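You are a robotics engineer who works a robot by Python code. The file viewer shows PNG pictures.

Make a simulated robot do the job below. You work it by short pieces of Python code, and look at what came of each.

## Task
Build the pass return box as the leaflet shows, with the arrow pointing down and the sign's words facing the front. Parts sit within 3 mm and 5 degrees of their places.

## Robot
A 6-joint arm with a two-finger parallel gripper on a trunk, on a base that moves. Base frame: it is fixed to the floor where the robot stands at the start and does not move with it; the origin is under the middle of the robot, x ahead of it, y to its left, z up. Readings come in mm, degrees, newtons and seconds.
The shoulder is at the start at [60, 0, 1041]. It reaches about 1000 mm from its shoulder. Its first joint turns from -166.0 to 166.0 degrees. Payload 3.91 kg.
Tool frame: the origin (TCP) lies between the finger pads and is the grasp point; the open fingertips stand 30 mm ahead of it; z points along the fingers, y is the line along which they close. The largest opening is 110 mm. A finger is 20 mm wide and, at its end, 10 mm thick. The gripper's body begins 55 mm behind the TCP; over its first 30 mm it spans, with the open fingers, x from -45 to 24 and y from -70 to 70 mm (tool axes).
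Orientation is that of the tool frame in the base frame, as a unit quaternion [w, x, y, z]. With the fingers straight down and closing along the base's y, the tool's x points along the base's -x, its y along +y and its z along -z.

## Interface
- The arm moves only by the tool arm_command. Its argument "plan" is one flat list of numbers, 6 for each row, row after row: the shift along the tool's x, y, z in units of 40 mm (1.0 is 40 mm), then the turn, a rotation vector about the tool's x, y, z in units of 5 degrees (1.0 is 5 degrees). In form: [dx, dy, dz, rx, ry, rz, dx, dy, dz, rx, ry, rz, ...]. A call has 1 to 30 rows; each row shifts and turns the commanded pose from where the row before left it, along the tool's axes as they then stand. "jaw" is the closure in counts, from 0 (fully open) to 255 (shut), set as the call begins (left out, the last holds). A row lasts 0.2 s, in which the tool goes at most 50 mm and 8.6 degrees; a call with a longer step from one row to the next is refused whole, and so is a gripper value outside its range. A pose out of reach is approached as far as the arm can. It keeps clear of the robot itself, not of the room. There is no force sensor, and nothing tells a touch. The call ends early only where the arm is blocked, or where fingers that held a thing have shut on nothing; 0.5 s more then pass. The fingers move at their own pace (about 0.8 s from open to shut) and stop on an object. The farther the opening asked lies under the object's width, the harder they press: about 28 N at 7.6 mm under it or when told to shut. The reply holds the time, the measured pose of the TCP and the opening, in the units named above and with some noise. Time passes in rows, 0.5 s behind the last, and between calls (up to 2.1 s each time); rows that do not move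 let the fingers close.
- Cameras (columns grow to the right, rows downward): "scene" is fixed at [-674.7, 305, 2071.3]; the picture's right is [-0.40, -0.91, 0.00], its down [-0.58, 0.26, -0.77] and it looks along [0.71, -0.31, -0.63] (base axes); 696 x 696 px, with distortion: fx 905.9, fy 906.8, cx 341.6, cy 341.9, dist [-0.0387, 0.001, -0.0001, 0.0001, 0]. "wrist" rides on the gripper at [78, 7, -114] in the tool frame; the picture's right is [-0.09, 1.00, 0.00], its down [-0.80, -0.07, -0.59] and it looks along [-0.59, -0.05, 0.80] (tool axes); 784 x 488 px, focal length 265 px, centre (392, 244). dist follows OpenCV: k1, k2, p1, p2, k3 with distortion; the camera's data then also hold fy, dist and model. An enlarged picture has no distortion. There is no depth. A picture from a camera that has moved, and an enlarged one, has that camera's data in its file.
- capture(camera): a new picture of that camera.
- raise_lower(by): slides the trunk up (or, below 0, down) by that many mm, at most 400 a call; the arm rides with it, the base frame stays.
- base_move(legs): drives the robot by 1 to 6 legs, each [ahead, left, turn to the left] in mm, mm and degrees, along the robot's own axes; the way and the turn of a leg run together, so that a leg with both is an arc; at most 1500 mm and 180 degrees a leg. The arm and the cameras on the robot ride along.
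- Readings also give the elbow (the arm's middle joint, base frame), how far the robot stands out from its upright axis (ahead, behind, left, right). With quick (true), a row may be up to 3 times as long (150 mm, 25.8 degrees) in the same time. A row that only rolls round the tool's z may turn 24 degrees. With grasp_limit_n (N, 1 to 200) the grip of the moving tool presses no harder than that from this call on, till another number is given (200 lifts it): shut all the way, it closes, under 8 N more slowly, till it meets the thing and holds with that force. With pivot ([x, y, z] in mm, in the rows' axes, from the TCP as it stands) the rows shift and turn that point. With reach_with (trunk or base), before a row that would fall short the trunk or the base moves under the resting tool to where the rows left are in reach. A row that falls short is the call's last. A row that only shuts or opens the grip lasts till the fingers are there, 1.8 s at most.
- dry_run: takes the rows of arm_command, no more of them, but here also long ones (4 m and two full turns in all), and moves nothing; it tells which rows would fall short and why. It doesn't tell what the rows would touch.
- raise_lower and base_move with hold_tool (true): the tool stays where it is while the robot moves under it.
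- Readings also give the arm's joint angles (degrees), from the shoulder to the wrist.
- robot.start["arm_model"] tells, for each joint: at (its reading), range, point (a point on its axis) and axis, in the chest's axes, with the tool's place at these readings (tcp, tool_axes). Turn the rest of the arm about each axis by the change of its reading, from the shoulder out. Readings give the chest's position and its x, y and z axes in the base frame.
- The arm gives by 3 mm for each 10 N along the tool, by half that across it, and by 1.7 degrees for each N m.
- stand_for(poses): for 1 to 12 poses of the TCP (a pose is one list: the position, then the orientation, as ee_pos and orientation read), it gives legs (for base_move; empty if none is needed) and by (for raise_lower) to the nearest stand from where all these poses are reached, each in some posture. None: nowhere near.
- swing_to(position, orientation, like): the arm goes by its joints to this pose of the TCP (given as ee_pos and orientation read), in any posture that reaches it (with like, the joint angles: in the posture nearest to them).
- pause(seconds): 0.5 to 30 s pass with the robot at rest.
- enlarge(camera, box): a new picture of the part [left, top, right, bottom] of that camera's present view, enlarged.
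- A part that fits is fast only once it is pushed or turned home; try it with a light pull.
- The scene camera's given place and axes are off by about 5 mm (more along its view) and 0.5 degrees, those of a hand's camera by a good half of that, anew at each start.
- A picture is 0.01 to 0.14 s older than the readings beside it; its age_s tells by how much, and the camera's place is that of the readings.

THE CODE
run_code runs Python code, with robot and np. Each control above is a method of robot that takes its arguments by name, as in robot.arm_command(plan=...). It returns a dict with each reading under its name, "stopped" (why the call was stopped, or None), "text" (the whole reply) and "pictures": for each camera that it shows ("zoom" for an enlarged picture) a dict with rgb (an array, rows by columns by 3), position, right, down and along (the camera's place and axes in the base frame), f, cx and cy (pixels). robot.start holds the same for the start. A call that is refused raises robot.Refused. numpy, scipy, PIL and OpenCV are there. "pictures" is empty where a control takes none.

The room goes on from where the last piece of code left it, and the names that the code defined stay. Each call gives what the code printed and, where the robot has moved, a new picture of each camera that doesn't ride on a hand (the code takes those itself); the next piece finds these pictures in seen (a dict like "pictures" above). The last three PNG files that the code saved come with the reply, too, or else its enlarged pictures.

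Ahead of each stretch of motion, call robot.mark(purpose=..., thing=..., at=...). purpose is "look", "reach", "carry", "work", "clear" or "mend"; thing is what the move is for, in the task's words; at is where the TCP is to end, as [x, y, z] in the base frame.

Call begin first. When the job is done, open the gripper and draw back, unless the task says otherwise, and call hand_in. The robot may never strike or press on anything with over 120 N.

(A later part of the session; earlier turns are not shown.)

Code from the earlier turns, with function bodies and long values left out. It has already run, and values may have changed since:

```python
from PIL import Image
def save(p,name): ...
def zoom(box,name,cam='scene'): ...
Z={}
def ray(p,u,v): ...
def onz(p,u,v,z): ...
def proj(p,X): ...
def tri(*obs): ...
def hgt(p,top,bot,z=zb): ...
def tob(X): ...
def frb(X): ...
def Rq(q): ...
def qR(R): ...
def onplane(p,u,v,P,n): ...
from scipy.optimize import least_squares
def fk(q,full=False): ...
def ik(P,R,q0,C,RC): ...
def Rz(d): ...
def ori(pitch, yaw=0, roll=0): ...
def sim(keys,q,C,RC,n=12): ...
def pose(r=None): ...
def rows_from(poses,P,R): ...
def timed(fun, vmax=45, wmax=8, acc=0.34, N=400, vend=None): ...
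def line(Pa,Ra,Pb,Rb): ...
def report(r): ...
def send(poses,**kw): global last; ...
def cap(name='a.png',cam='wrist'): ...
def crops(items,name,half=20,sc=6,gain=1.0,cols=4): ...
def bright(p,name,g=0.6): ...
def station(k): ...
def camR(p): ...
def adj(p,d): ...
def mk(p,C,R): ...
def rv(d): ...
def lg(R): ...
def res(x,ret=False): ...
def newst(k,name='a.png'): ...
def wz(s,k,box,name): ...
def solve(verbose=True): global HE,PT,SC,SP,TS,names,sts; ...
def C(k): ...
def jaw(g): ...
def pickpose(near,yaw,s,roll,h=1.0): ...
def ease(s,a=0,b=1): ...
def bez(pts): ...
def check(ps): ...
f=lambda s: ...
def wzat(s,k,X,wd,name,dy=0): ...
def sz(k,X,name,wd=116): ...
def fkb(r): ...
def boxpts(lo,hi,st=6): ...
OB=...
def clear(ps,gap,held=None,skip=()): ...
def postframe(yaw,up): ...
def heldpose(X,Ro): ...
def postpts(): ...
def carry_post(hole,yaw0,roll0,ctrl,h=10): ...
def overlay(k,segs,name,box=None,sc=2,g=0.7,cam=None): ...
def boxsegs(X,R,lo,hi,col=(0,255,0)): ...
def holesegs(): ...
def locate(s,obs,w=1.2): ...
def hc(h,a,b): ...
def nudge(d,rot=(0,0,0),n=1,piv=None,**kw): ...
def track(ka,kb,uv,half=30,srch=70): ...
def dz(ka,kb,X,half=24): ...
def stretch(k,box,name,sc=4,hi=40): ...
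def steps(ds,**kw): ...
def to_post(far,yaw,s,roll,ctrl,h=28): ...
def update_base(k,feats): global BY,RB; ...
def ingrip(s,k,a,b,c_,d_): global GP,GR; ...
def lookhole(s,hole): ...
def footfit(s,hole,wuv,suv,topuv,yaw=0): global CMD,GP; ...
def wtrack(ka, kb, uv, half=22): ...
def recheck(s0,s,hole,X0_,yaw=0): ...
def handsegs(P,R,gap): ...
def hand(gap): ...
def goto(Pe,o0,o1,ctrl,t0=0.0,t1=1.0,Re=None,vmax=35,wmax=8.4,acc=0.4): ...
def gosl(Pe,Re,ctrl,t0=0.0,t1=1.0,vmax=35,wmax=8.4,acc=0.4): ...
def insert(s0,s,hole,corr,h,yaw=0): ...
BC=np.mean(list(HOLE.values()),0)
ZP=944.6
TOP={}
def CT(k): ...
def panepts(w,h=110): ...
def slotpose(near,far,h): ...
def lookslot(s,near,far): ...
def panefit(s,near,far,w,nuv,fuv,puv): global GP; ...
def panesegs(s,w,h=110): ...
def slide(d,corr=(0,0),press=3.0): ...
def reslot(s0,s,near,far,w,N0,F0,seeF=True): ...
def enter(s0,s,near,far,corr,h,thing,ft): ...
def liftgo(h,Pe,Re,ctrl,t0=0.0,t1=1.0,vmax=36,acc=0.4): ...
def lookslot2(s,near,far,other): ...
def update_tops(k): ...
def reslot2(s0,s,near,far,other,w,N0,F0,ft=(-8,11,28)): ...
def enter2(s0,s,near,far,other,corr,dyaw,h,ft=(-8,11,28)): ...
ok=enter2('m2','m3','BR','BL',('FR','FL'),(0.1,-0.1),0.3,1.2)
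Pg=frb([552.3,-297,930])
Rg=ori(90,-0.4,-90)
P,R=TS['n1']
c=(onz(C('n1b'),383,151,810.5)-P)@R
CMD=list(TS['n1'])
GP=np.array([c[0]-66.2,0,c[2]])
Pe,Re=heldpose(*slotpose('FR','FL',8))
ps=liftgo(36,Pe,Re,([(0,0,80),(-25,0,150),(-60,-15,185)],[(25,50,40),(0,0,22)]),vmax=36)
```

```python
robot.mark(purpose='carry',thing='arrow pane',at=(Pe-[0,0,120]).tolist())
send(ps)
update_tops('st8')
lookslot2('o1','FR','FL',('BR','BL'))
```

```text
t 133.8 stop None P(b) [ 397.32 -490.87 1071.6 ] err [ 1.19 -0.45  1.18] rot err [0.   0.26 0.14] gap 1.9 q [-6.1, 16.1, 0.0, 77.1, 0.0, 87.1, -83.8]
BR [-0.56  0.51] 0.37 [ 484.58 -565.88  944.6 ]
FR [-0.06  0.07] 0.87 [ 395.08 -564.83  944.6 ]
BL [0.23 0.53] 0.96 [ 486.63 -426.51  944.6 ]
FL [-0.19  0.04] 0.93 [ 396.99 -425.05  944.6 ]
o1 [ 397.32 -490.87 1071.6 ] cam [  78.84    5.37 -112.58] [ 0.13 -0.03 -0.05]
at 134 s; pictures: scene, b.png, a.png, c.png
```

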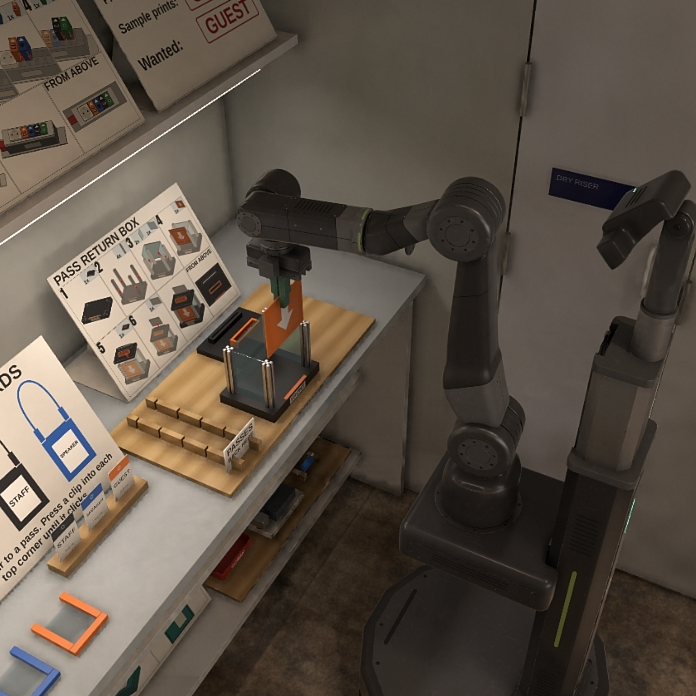

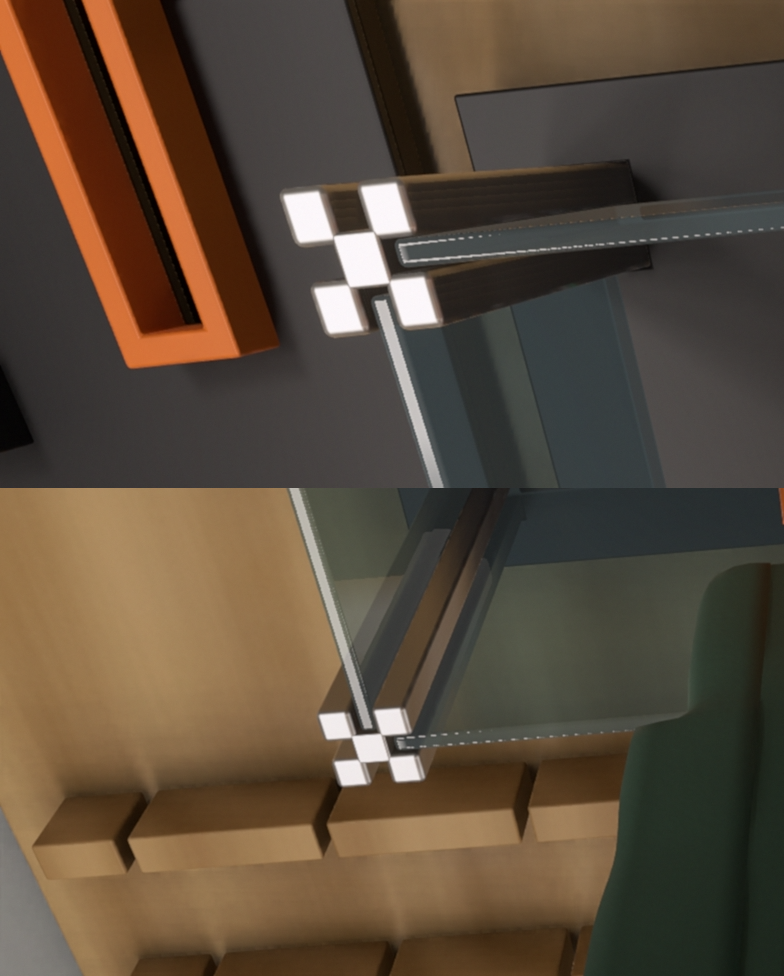

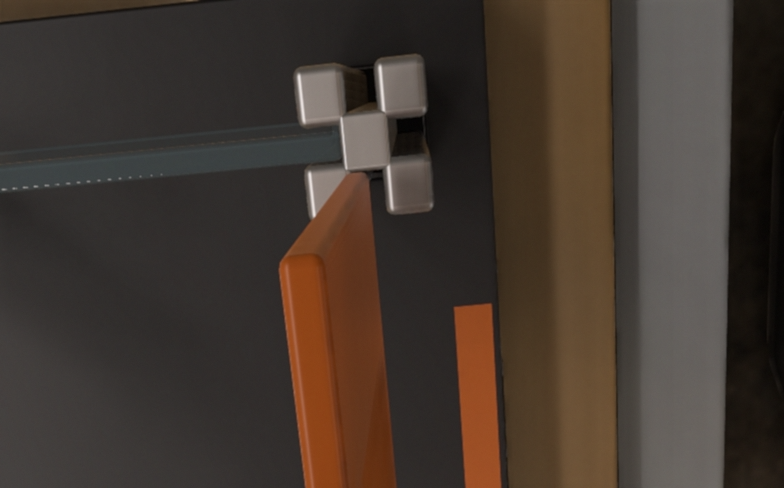

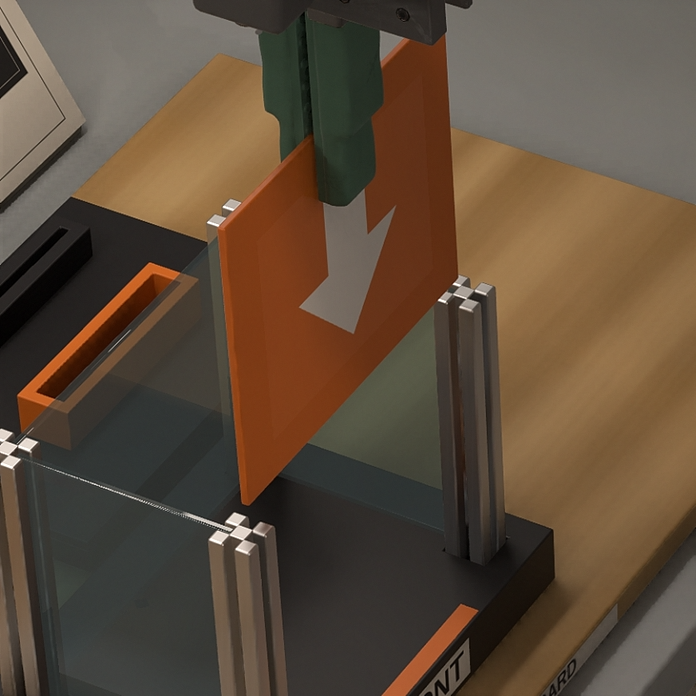

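```python
locate('o1',[('o1n',TOP['FR'],365,139),('o1o',TOP['BR'],361.5,259.5),('o1p',TOP['BL'],371,259.5),('o1n',PT['sBR'],454,306.5),('o1o',PT['bBR'],454,95.5),('o1o',PT['cBL'],129,369)],w=1.2)
o,e=panefit('o1','FR','FL',132.4,(365,139),None,(357.5,172.5))
N0=onz(C('o1n'),365,139,ZP);F0=TOP['FL']
CMD=list(TS['o1'])
if abs(o[:2]).max()<3 and abs(e).max()<0.8 and o[2]>4:
    nudge((-0.9*o[0],-0.9*o[1],1.9-o[2]),-e*[0.6,0.6,0.7],n=2,piv=GP)
    o,yaw=reslot2('o1','o2','FR','FL',('BR','BL'),132.4,N0,F0)
```

```text
res [ 0.53  1.12  1.09 -0.36  0.14  1.03 -0.33 -0.86 -0.76 -0.19 -0.52 -1.08] true-ee [ 0.39 -0.65 -0.83] true-cmd [ 1.58 -1.1   0.35] [-0.11  0.25  0.08]
pane corner in tool [ 70.26   0.12 117.82] model [ 70.71   0.   117.82]
near top [ 395.16 -565.01  944.6 ] [ 0.08 -0.19  0.  ] far [ 396.99 -425.05  944.6 ] [0. 0. 0.] span 139.97020270222518
offset [ 0.95 -0.77  8.36] rot [-0.11  0.25  0.07]
t 134.7 stop None P(b) [ 396.39 -490.91 1064.4 ] err [-0.15  0.05  0.08] rot err [0.05 0.16 0.11] gap 1.9 q [-6.2, 16.1, 0.0, 78.2, 0.0, 85.9, -83.8]
o2 [ 396.39 -490.91 1064.4 ] cam [  77.78    7.58 -113.07] [ 0.09  0.04 -0.08]
n [21.34  5.88] 0.98; n [19.34  5.88] 0.98; o [24.    8.91] 0.98; p [15.06  0.99] 1.0; scene [ 2.61 18.78] 0.9900854825973511
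res [-0.05 -0.25  0.08  0.04  0.06  0.03  0.11  0.07  0.4  -0.04  0.19  0.09 -0.25 -0.63  0.4  -0.19] 
offset [ 0.04 -0.28  1.66] yaw 0.05987431501728534 tilt [-0.12  0.23  0.  ]
at 135 s; pictures: scene, a.png, b.png, c.png
```

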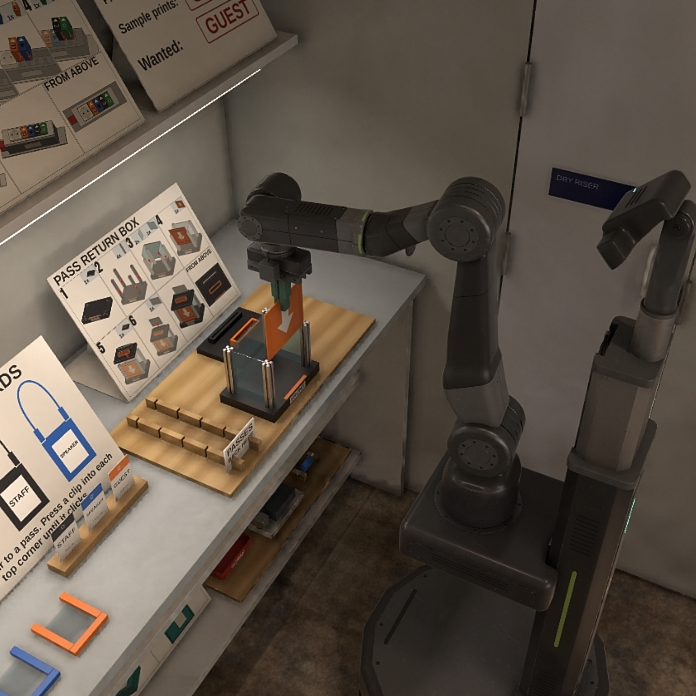

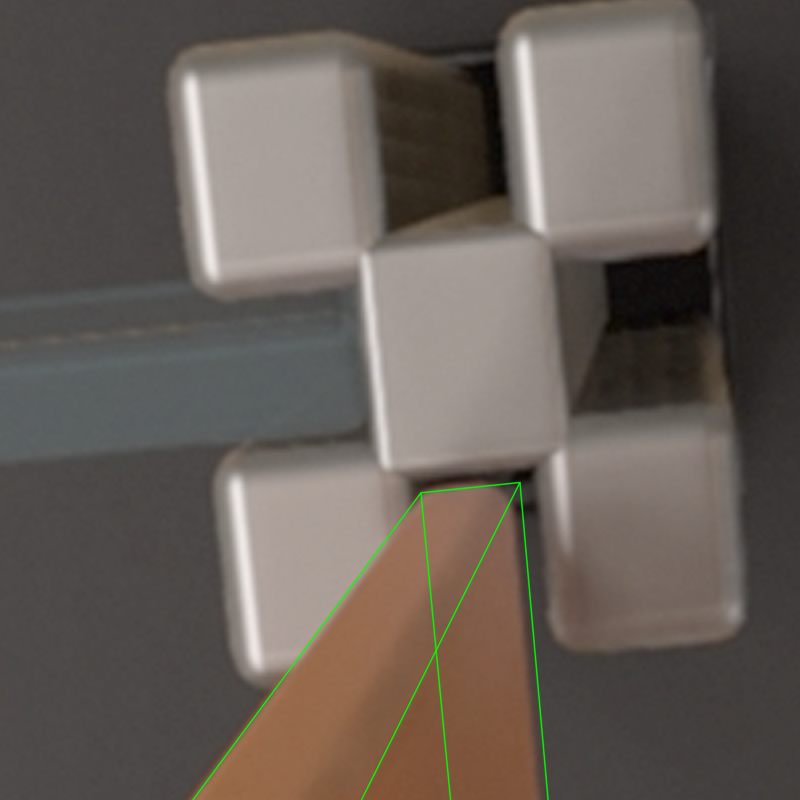

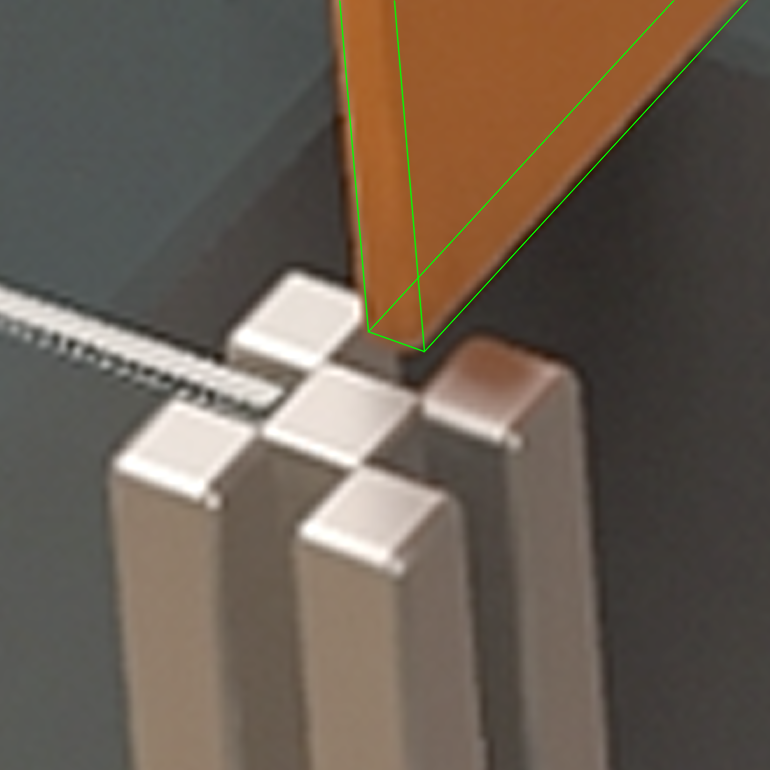

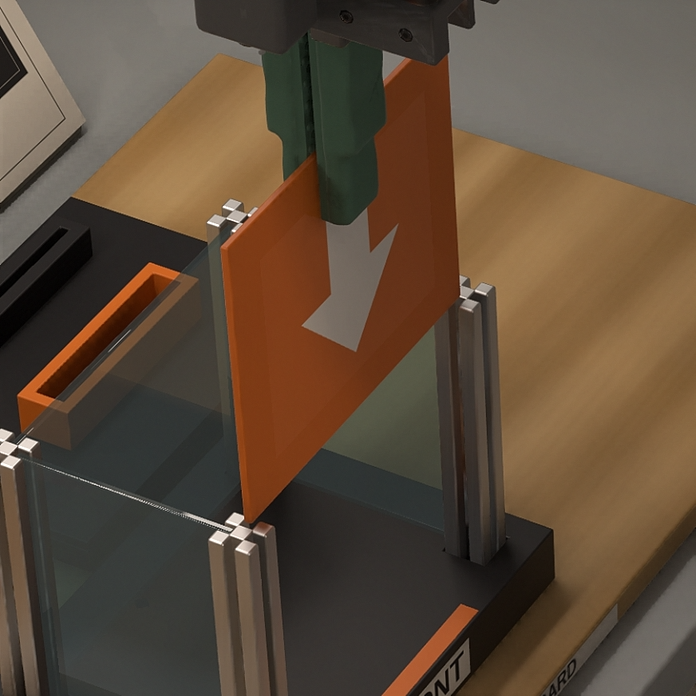

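```python
P,R=TS['o2'];ftip=P+R@np.array([-8,11,28.])
steps([(-0.15,0.25,-5.4)])
lookslot2('o3','FR','FL',('BR','BL'));o=dz('so2','so3',ftip,26)
for n in['FR','FL']:dz('so2','so3',TOP[n],20)
if o[1]<-4.3:
    robot.mark(purpose='work',thing='arrow pane',at=(CMD[0]-[0,0,108]).tolist())
    slide(108.4)
    newst('o4','b.png');sz('st9',BC+[0,0,60],'a.png')
```

```text
t 135.2 stop None P(b) [ 396.21 -489.37 1060.2 ] err [-0.19  1.34  1.28] rot err [0.05 0.16 0.11] gap 1.9 q [-6.3, 16.3, 0.0, 78.9, -0.1, 85.1, -83.6]
o3 [ 396.21 -489.37 1060.2 ] cam [  77.58    7.68 -112.77] [ 0.14 -0.05 -0.04]
  moved side 0.17 z -6.22 (match 0.99)
  moved side 0.03 z 0.00 (match 0.99)
  moved side 0.03 z -0.07 (match 0.99)
t 137.1 stop None P(b) [ 394.4  -489.73  951.6 ] err [-2.    0.98  4.08] rot err [ 0.04 -0.36  0.01] gap 1.9 q [-6.3, 21.2, 0.0, 91.0, 0.0, 67.5, -83.6]
o4 [ 394.4  -489.73  951.6 ] cam [  78.25    7.65 -113.63] [ 0.   -0.06 -0.24]
at 137 s; pictures: scene, c.png, b.png, a.png
```

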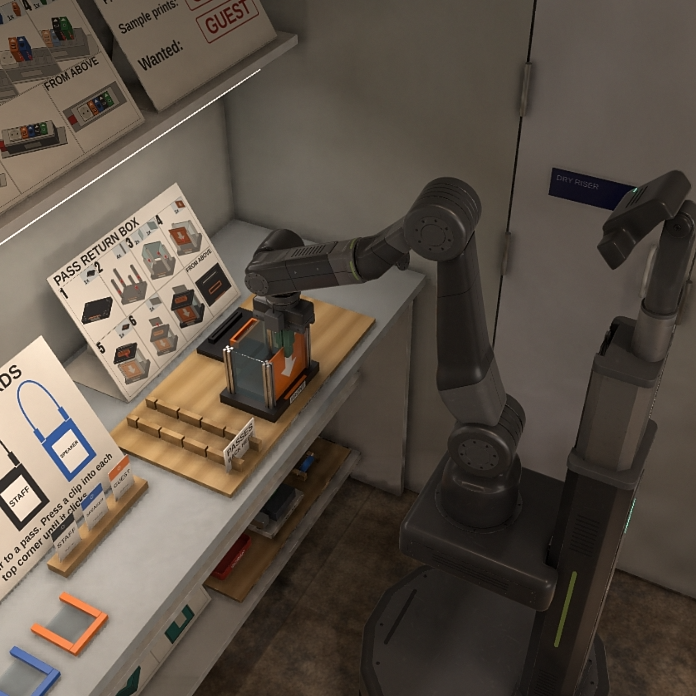

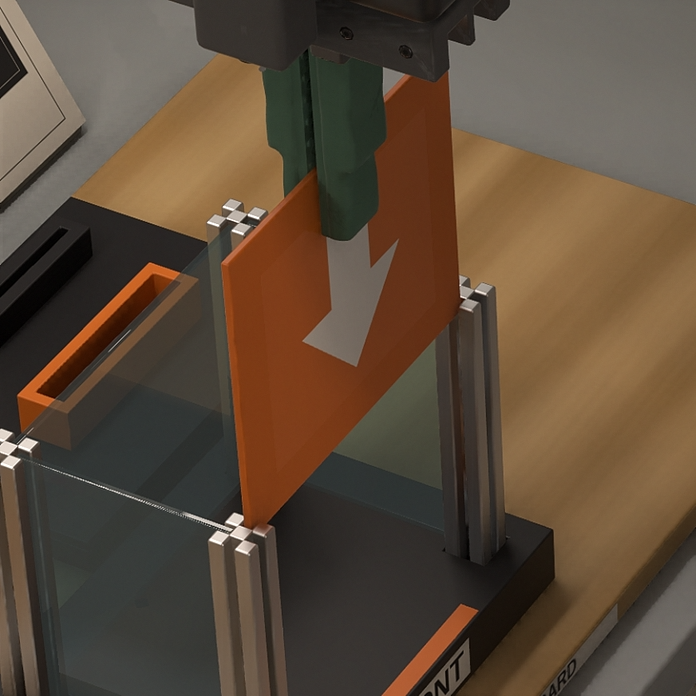

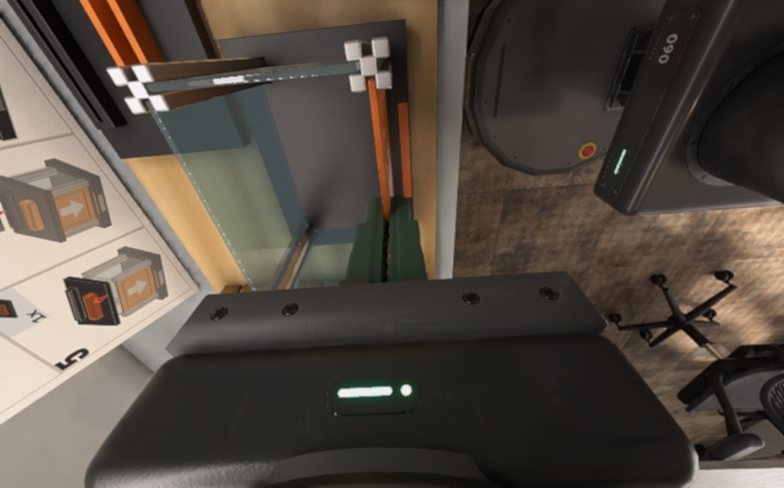

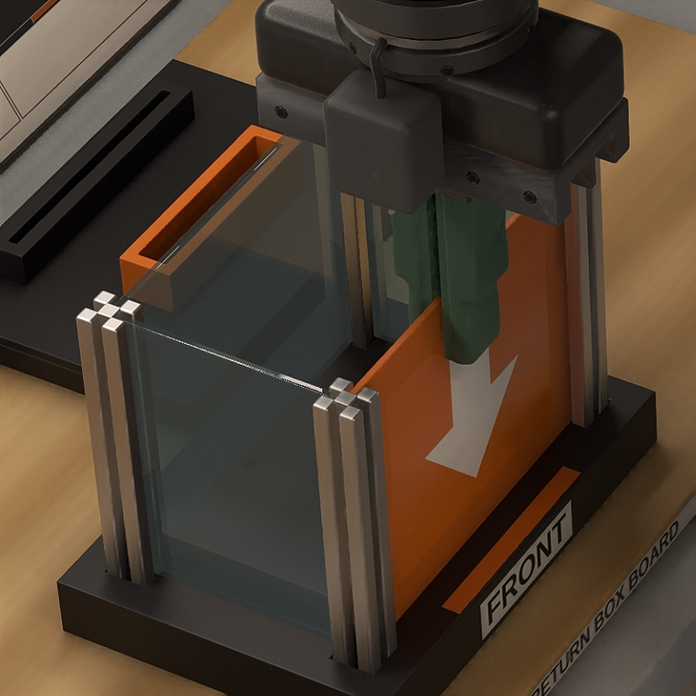

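```python
wz('o4','o4L',[0,60,260,222],'d.png');wz('o4','o4L2',[0,200,260,362],'d.png')
robot.mark(purpose='clear',thing='arrow pane',at=(CMD[0]+[0,0,40]).tolist())
steps([(0.5,0,2.6),(0,0,0)],jaw=jaw(34))
OB['wF']=((393,-563,832),(399,-430,943))
OB['chute']=((553.6,-640,810),(576,-552,842));OB['sholder']=((612,-655,810),(631,-540,838))
Pg=frb([564.8,-596,856.5]);Rg=ori(90,-0.6,-90)
ps=gosl(Pg,Rg,([(0,0,55),(10,-5,65)],[(-20,15,170),(8,0,150),(0,0,70)]),0.15,0.85,vmax=38);check(ps);clear(ps,34)
print(np.array([tob(p) for p,_ in ps]))
```

```text
t 138.0 stop None P(b) [ 395.82 -490.84  949.4 ] err [-1.08 -0.13 -0.72] rot err [ 0.04 -0.1   0.01] gap 34.1 q [-6.3, 21.4, 0.0, 90.8, 0.0, 67.8, -83.6]
11 rows; q min [ -5.79  20.69  57.3    0.03  68.53 -95.69   0.  ] max [  5.67  49.04  89.24   0.08  82.69 -84.08   0.  ] step [2.36 4.63 6.49 0.01 4.42 2.38 0.  ]
every row is in reach
{('hand', 'wF'): (8.8, 1), ('hand', 'pBR'): (17.1, 10), ('hand', 'wB'): (22.7, 10), ('hand', 'chute'): (5.6, 9), ('hand', 'sholder'): (20.0, 10), ('hand', 'lid'): (2.5, 10), ('hand', 'board'): (16.0, 10)}
[[ 397.5  -491.05  964.7 ]
 [ 408.62 -497.63  990.07]
 [ 437.1  -514.81 1004.36]
 [ 468.08 -533.65 1008.25]
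 [ 499.1  -552.63 1005.35]
 [ 528.52 -570.84  994.04]
 [ 551.58 -585.53  970.37]
 [ 562.57 -593.17  936.66]
 [ 565.08 -595.61  900.34]
 [ 564.91 -595.99  871.11]
 [ 564.8  -596.    856.5 ]]
at 138 s; pictures: scene, d.png
```

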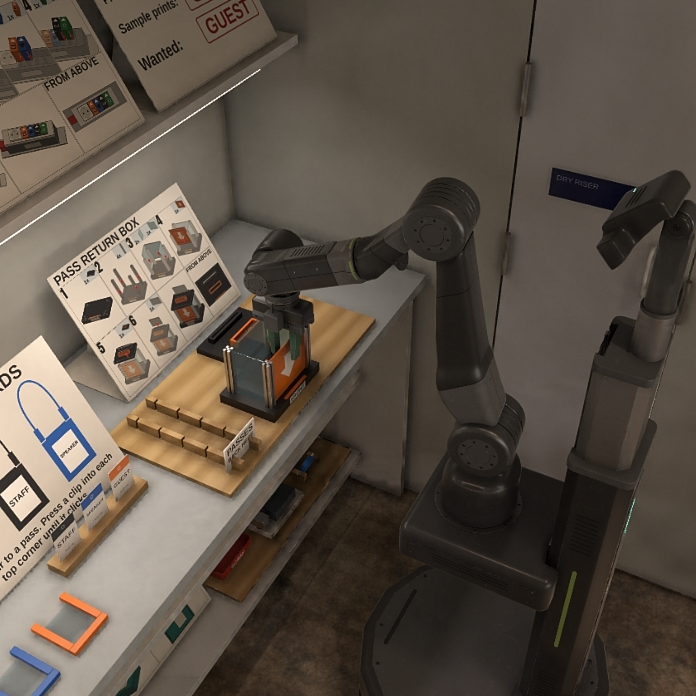

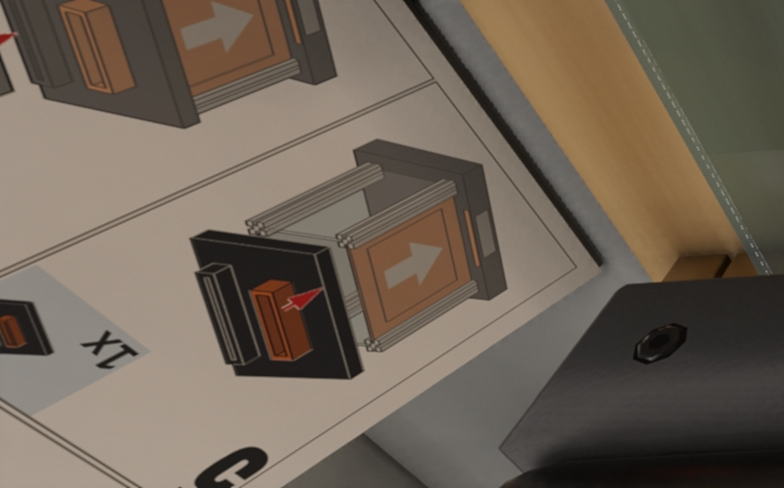

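```python
robot.mark(purpose='reach',thing='lid',at=Pg.tolist())
ps=gosl(frb([427,-505,1000]),Rg,([(0,0,40)],[(-18,8,-2)]),vmax=30,acc=0.5);clear(ps,34);send(ps)
newst('r0','a.png')
for k,X in [('BR',TOP['BR']),('FR',TOP['FR']),('BL',TOP['BL']),('FL',TOP['FL']),('g',PT['gR'])]:wzat('r0','r0'+k,X,131,'d.png')
BOX=dict(L1=[0,60,200,184],L2=[20,170,220,294],T=[480,0,680,124],T2=[450,130,650,254],T3=[584,40,784,164],T4=[584,170,784,294])
for k,b in BOX.items():wz('r0','r0'+k,b,'d.png')
update_tops('st10')
ps=gosl(Pg,Rg,([(50,-35,15)],[(-10,5,160),(5,0,130),(0,0,60)]),vmax=38);Pg2=Pg+[0,0,2]
ps=gosl(Pg2,Rg,([(50,-35,15)],[(-10,5,160),(5,0,130),(0,0,60)]),vmax=38);check(ps);clear(ps,34)
Image.fromarray(np.vstack([np.hstack([Z['r0'+k]['rgb'][90:400,220:560] for k in row]) for row in(['BR','FR'],['BL','FL'])])).save('b.png');save(Z['r0'],'a.png');save(Z['st10'],'c.png')
```

```text
{('hand', 'wF'): (10.1, 1)}
t 139.2 stop None P(b) [ 427.31 -502.51 1001.7 ] err [0.31 2.49 1.7 ] rot err [ 0.05 -0.1  -0.12] gap 34.1 q [-4.1, 22.4, 0.0, 80.5, 0.1, 77.0, -85.8]
r0 [ 427.31 -502.51 1001.7 ] cam [  78.96    5.56 -112.68] [ 0.07  0.04 -0.04]
BR [-0.96  0.37] 0.19 [ 484.75 -565.88  944.6 ]
FR [-0.19  0.04] 0.96 [ 395.13 -564.82  944.6 ]
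BL [0.24 0.54] 0.96 [ 486.62 -426.5   944.6 ]
FL [0.24 0.59] 0.85 [ 396.73 -424.89  944.6 ]
10 rows; q min [ -2.71  23.75  56.29   0.06  68.73 -95.69   0.  ] max [  5.67  48.87  78.58   0.08  83.47 -87.29   0.  ] step [2.05 4.25 5.84 0.   4.15 2.05 0.  ]
every row is in reach
{('hand', 'pBR'): (17.1, 9), ('hand', 'chute'): (5.6, 8), ('hand', 'wB'): (22.7, 9), ('hand', 'sholder'): (20.0, 9), ('hand', 'lid'): (4.5, 9), ('hand', 'board'): (18.0, 9)}
at 139 s; pictures: scene, b.png, a.png, c.png
```

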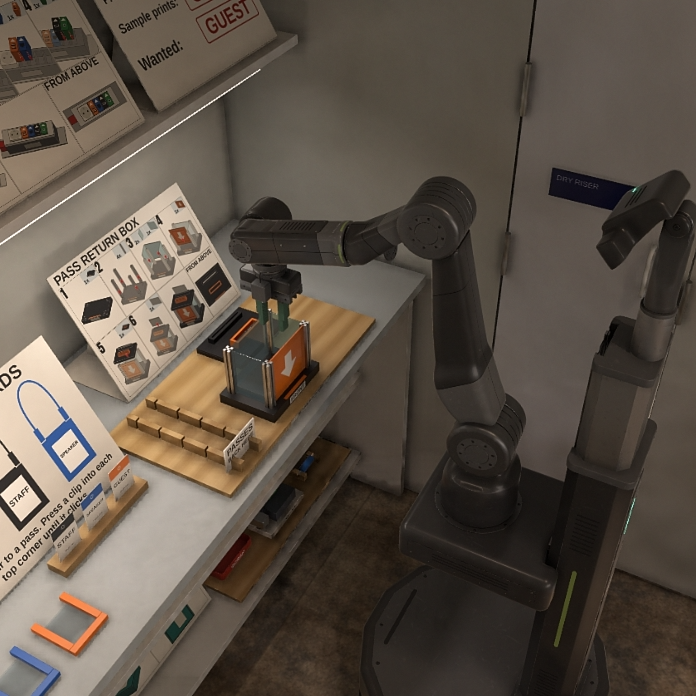

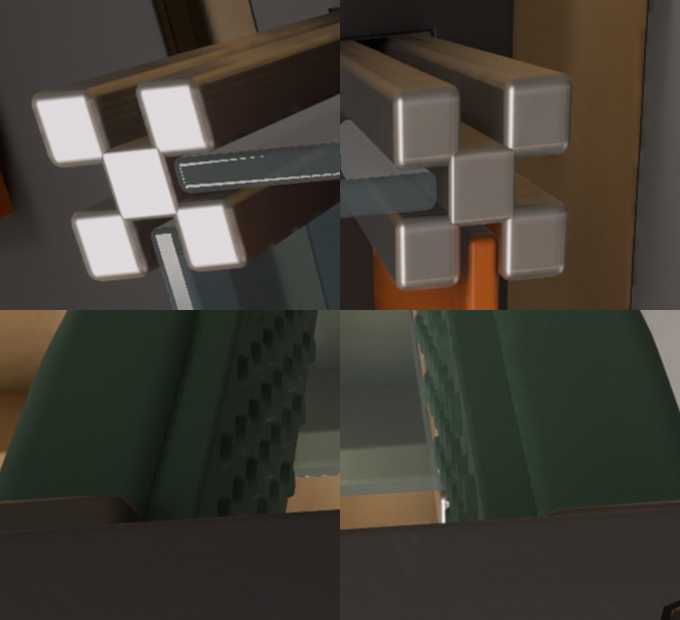

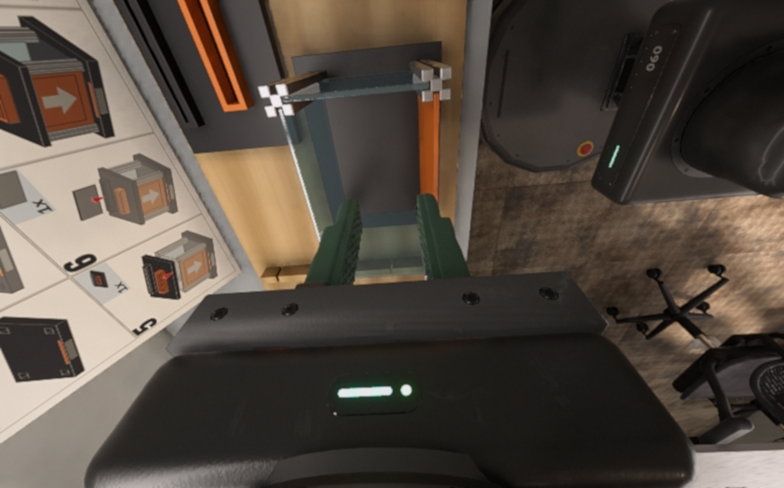

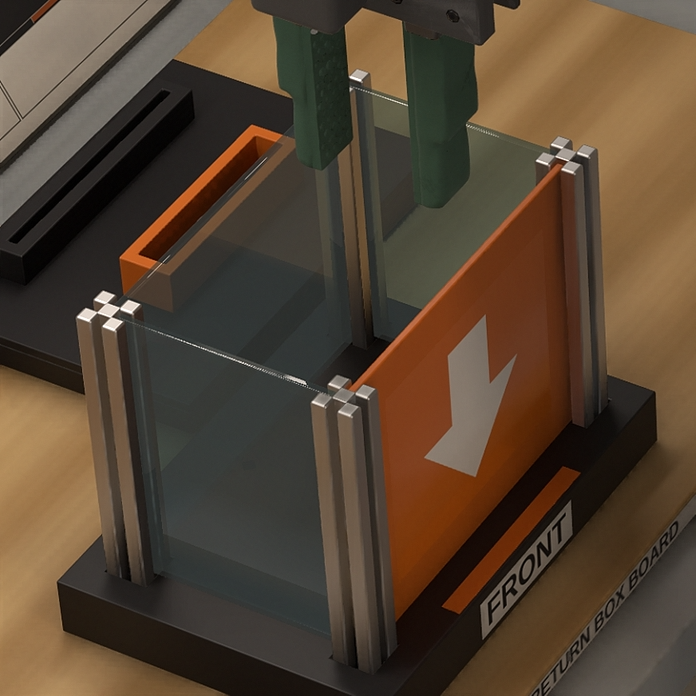

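```python
locate('r0',[('r0BR',TOP['BR'],140+220,183+90),('r0FR',TOP['FR'],481-340+220,187+90),('r0',PT['bFR'],442,41),('r0',PT['bBR'],293.5,56),('r0',PT['lBL'],194,154),('r0',PT['cBL'],225,111)],w=1.2)
CMD[0]=CMD[0]+0.6*(TS['r0'][0]-CMD[0])
ps=gosl(Pg2,Rg,([(50,-35,15)],[(-10,5,160),(5,0,130),(0,0,60)]),vmax=38)
send(ps)
newst('r1','a.png');wz('r1','r1a',[200,0,560,224],'b.png');update_tops('st11');save(Z['st11'],'c.png')
```

```text
res [ 0.85 -0.69  0.92 -0.05 -0.32 -0.12 -4.08  1.4   0.73 -0.63 -0.58  0.26] true-ee [-0.02 -1.49 -0.86] true-cmd [0.29 1.   0.84] [-0.01 -0.11 -0.09]
t 141.8 stop None P(b) [ 564.1  -595.92  858.5 ] err [-0.7   0.08  0.  ] rot err [ 0.05 -0.1  -0.12] gap 34.1 q [5.5, 48.7, 0.0, 62.4, 0.1, 68.9, -95.4]
r1 [ 564.1  -595.92  858.5 ] cam [  78.1     6.03 -114.28] [ 0.06  0.05 -0.09]
BR [-0.24  0.67] 0.79 [ 484.44 -565.85  944.6 ]
FR [-0.22  0.09] 0.94 [ 395.12 -564.79  944.6 ]
BL [0.07 0.83] 0.9 [ 486.59 -426.36  944.6 ]
FL [0.24 0.49] 0.87 [ 396.76 -424.93  944.6 ]
at 142 s; pictures: scene, b.png, d.png, c.png
```

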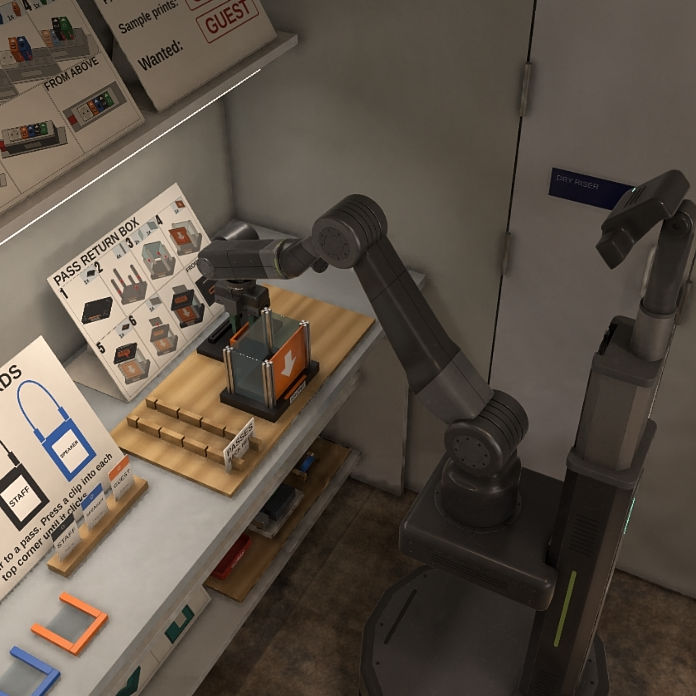

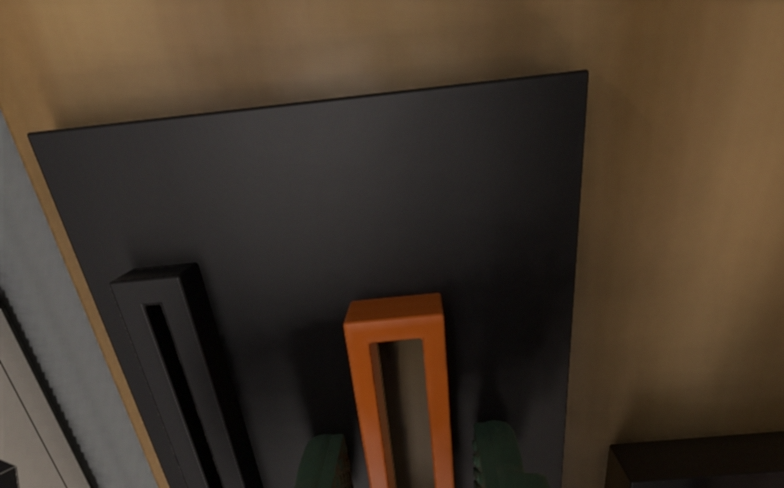

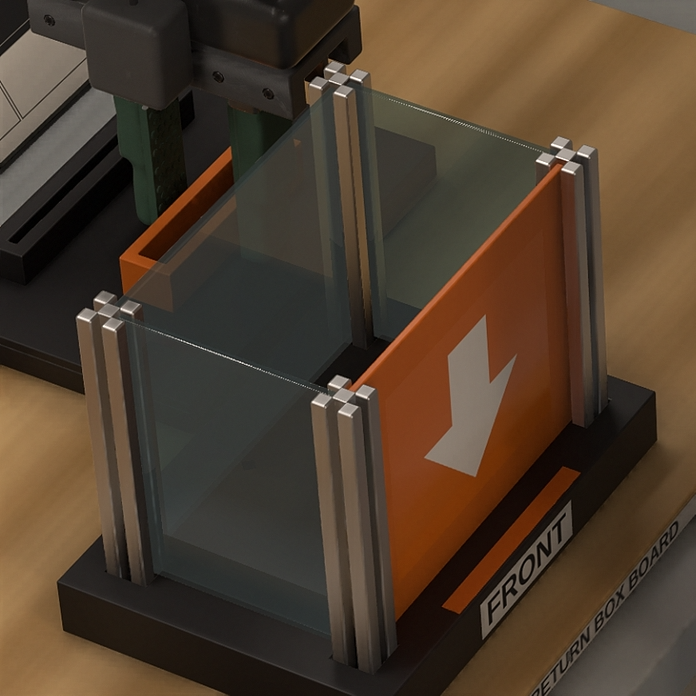

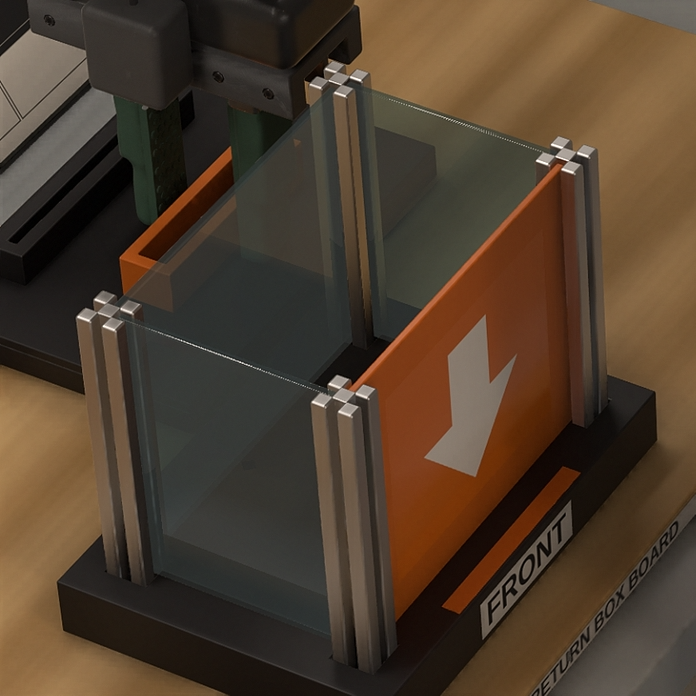

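```python
locate('r1',[('r1a',PT['lBR'],27.5,134),('r1a',PT['lFR'],588.5,71),('r1a',PT['cBR'],343,323),('r1a',PT['cFR'],444,314)],w=2)
CMD=list(TS['r1'])
send([(Pg,Rg)],jaw=255)
newst('r2','d.png');wz('r2','r2a',[190,30,321,111],'a.png');wz('r2','r2b',[400,0,531,81],'b.png');wz('r2','r2c',[340,125,520,237],'c.png')
```

```text
res [ 0.02 -1.18 -0.09  0.33  0.52  0.25 -0.79 -0.19] true-ee [ 0.9  -1.15 -0.05] true-cmd [ 0.19 -1.08 -0.05] [-0.02 -0.1  -0.13]
t 142.4 stop None P(b) [ 563.08 -594.62  857.3 ] err [-1.72  1.38  0.8 ] rot err [ 0.05 -0.1  -0.12] gap 21.6 q [5.4, 48.6, 0.0, 62.8, 0.1, 68.5, -95.3]
r2 [ 563.08 -594.62  857.3 ] cam [  77.72    5.37 -113.78] [ 0.04 -0.05  0.06]
at 142 s; pictures: scene, a.png, b.png, c.png
```

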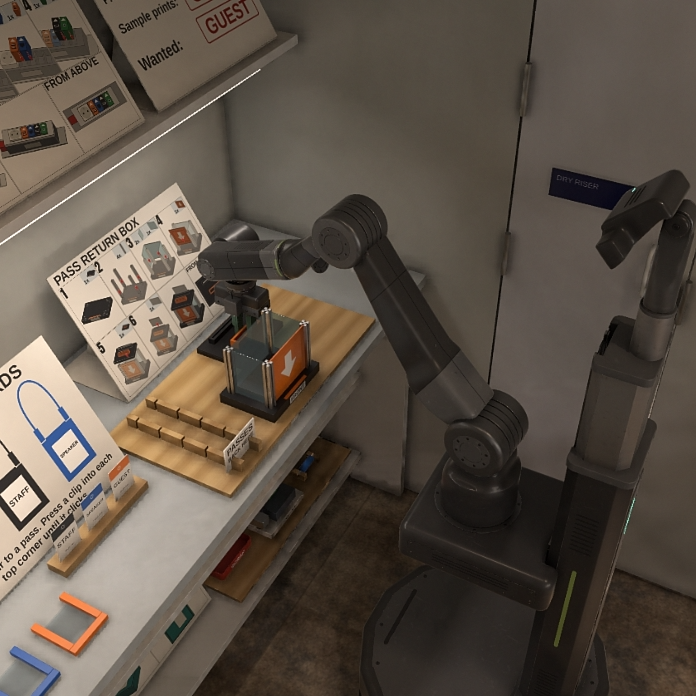

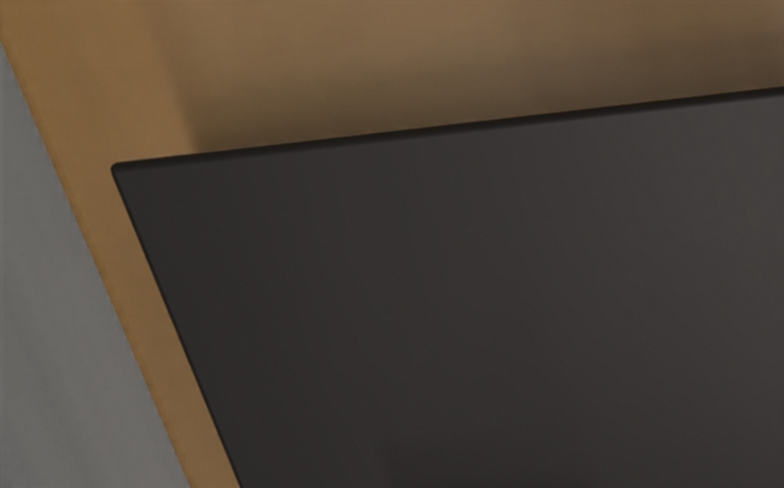

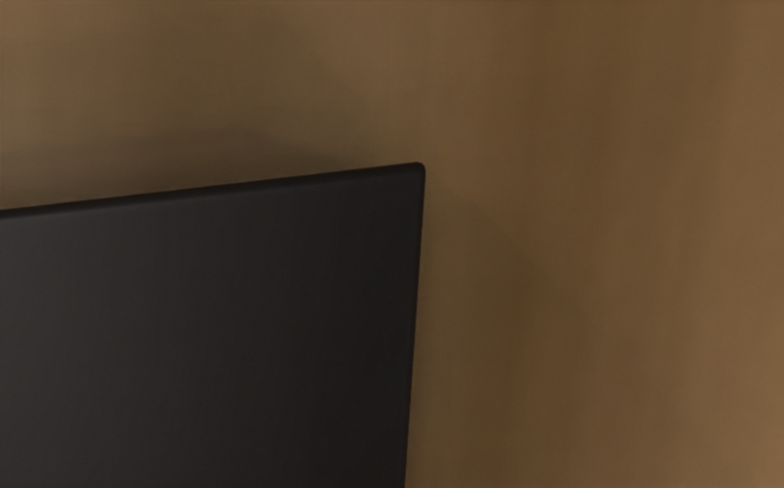

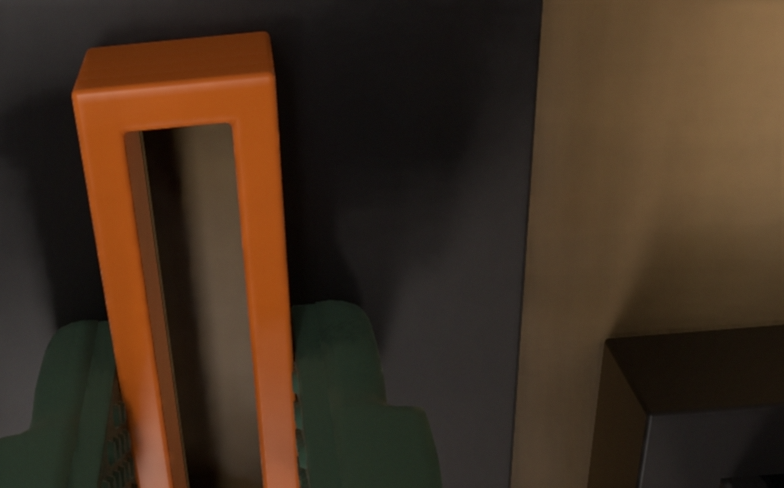

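```python
def lidfit(pts,lines,tilt_sd=0.15):
    def f(x):
        O=x[:3];R=rv(x[3:6]);r=[]
        for k,X,uv in pts:r+=list((proj(CT(k),O+R@np.array(X,float))-uv)/1.5)
        for k,y,uv in lines:
            a,b=[proj(CT(k),O+R@np.array([t,y,0.5])) for t in(80,0)];n=np.array([b[1]-a[1],a[0]-b[0]]);r.append((np.array(uv)-a)@n/np.linalg.norm(n))
        return np.r_[r,x[3:5]/tilt_sd]
    q=least_squares(f,[0,-15,33,0,0,0]);print('res',q.fun,'\npose',q.x);return q.x[:3],rv(q.x[3:])
GP,GR=lidfit([('r2a',(83,-58,0.5),(109.5,163)),('r2b',(83,58,0.5),(426,161)),('r2c',(44,4,-18),(71,92)),('r2c',(44,26,-18),(275,73.5)),('r2c',(44,4,0),(87,48)),('r2c',(44,26,0),(269,31))],[('r2a',-58,(240,487)),('r2b',58,(405,487)),('r2c',58,(542,0)),('r2c',58,(511,487))])
T4=np.array([TOP[k] for k in['FR','BR','FL','BL']]);TC=T4.mean(0)
dx=(T4[0]+T4[1]-T4[2]-T4[3]);dy=(T4[0]+T4[2]-T4[1]-T4[3])
y1=np.degrees(np.arctan2(tob(dx)[0],-tob(dx)[1]));y2=np.degrees(np.arctan2(-tob(dy)[1],-tob(dy)[0]));print(tob(TC),y1,y2,np.linalg.norm(dx)/2,np.linalg.norm(dy)/2)
RL=ori(90,(2*y1+y2)/3,-90)
Pe,Re=heldpose(TC+[0,0,13.5+8],RL);print(tob(Pe))
def lidpts(): return GP+boxpts((-83,-58,0),(83,58,13.5),7)@GR.T
for k in['lid','chute','sholder']:OB.pop(k)
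ps=liftgo(100,Pe,Re,([(3,0,150),(0,0,185),(-20,15,185)],[(25,-18,22),(0,0,16)]),vmax=34);check(ps);clear(ps,22,lidpts())
print(np.array([tob(p) for p,_ in ps]))
```

```text
res [-0.84  1.15  0.41  1.28 -0.78 -0.63  0.62 -1.13 -0.63 -0.81  0.91 -1.19 -0.05  0.23 -1.15  0.67 -0.77 -0.01] 
pose [  0.31 -15.    32.88  -0.12  -0.    -0.2 ]
[ 440.76 -495.53  944.6 ] -0.7483616634574243 -0.852001477770118 139.7840521085789 89.65064677169944
[ 425.7  -494.96  998.95]
12 rows; q min [ -5.17  22.1   51.6    0.02  70.04 -95.54   0.  ] max [  5.54  48.04  81.37   0.06  88.66 -84.44   0.  ] step [2.19 4.13 6.15 0.01 4.37 2.23 0.  ]
every row is in reach
{('hand', 'pBR'): (17.1, 1), ('hand', 'wB'): (22.7, 1), ('hand', 'board'): (20.2, 0), ('held', 'base'): (14.8, 0), ('held', 'board'): (3.8, 0), ('held', 'pBR'): (7.6, 11), ('held', 'pBL'): (7.6, 11), ('held', 'pFL'): (7.6, 11), ('held', 'pFR'): (7.6, 11), ('held', 'wR'): (9.6, 11), ('held', 'wL'): (9.6, 11), ('held', 'wB'): (9.6, 11), ('held', 'wF'): (9.6, 11)}
[[ 564.8  -596.    869.37]
 [ 564.8  -596.    895.12]
 [ 564.8  -596.    927.3 ]
 [ 564.97 -596.    959.47]
 [ 564.93 -595.23  991.6 ]
 [ 553.55 -587.07 1019.51]
 [ 528.77 -569.35 1028.55]
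 [ 502.68 -550.57 1027.99]
 [ 476.82 -531.89 1023.89]
 [ 451.29 -513.44 1017.34]
 [ 431.69 -499.28 1008.7 ]
 [ 425.7  -494.96  998.95]]
at 142 s; pictures: scene
```

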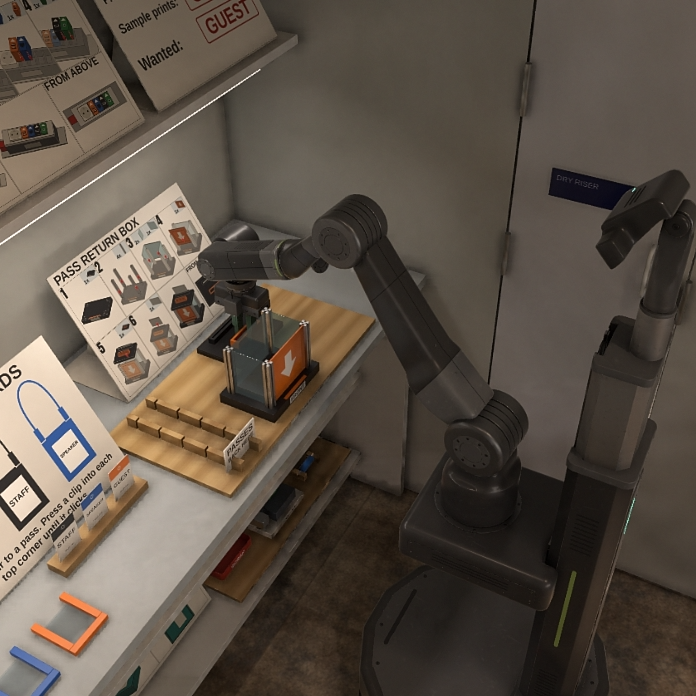

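```python
robot.mark(purpose='carry',thing='lid',at=(Pe-[0,0,15]).tolist())
send(ps)
def looklid(s):
    newst(s,'d.png');wz(s,s+'a',[190,30,321,111],'d.png');wz(s,s+'b',[400,0,531,81],'d.png');wz(s,s+'c',[340,125,520,237],'d.png')
    for k,b in BOX.items():wz(s,s+k,b,'d.png')
    sz('s'+s,TC-[0,0,10],'d.png')
    save(Z[s],'a.png');Image.fromarray(np.vstack([Z[s+k]['rgb'] for k in'abc'])).save('b.png');save(Z['s'+s],'c.png')
looklid('r3')
```

```text
t 145.3 stop None P(b) [ 423.74 -493.11  997.  ] err [-1.96  1.85 -1.95] rot err [0.11 0.17 0.26] gap 21.6 q [-5.5, 22.2, 0.0, 81.4, 0.1, 76.5, -84.4]
r3 [ 423.74 -493.11  997.  ] cam [  77.4     5.64 -114.43] [-0.01  0.07 -0.11]
at 145 s; pictures: scene, a.png, b.png, c.png
```

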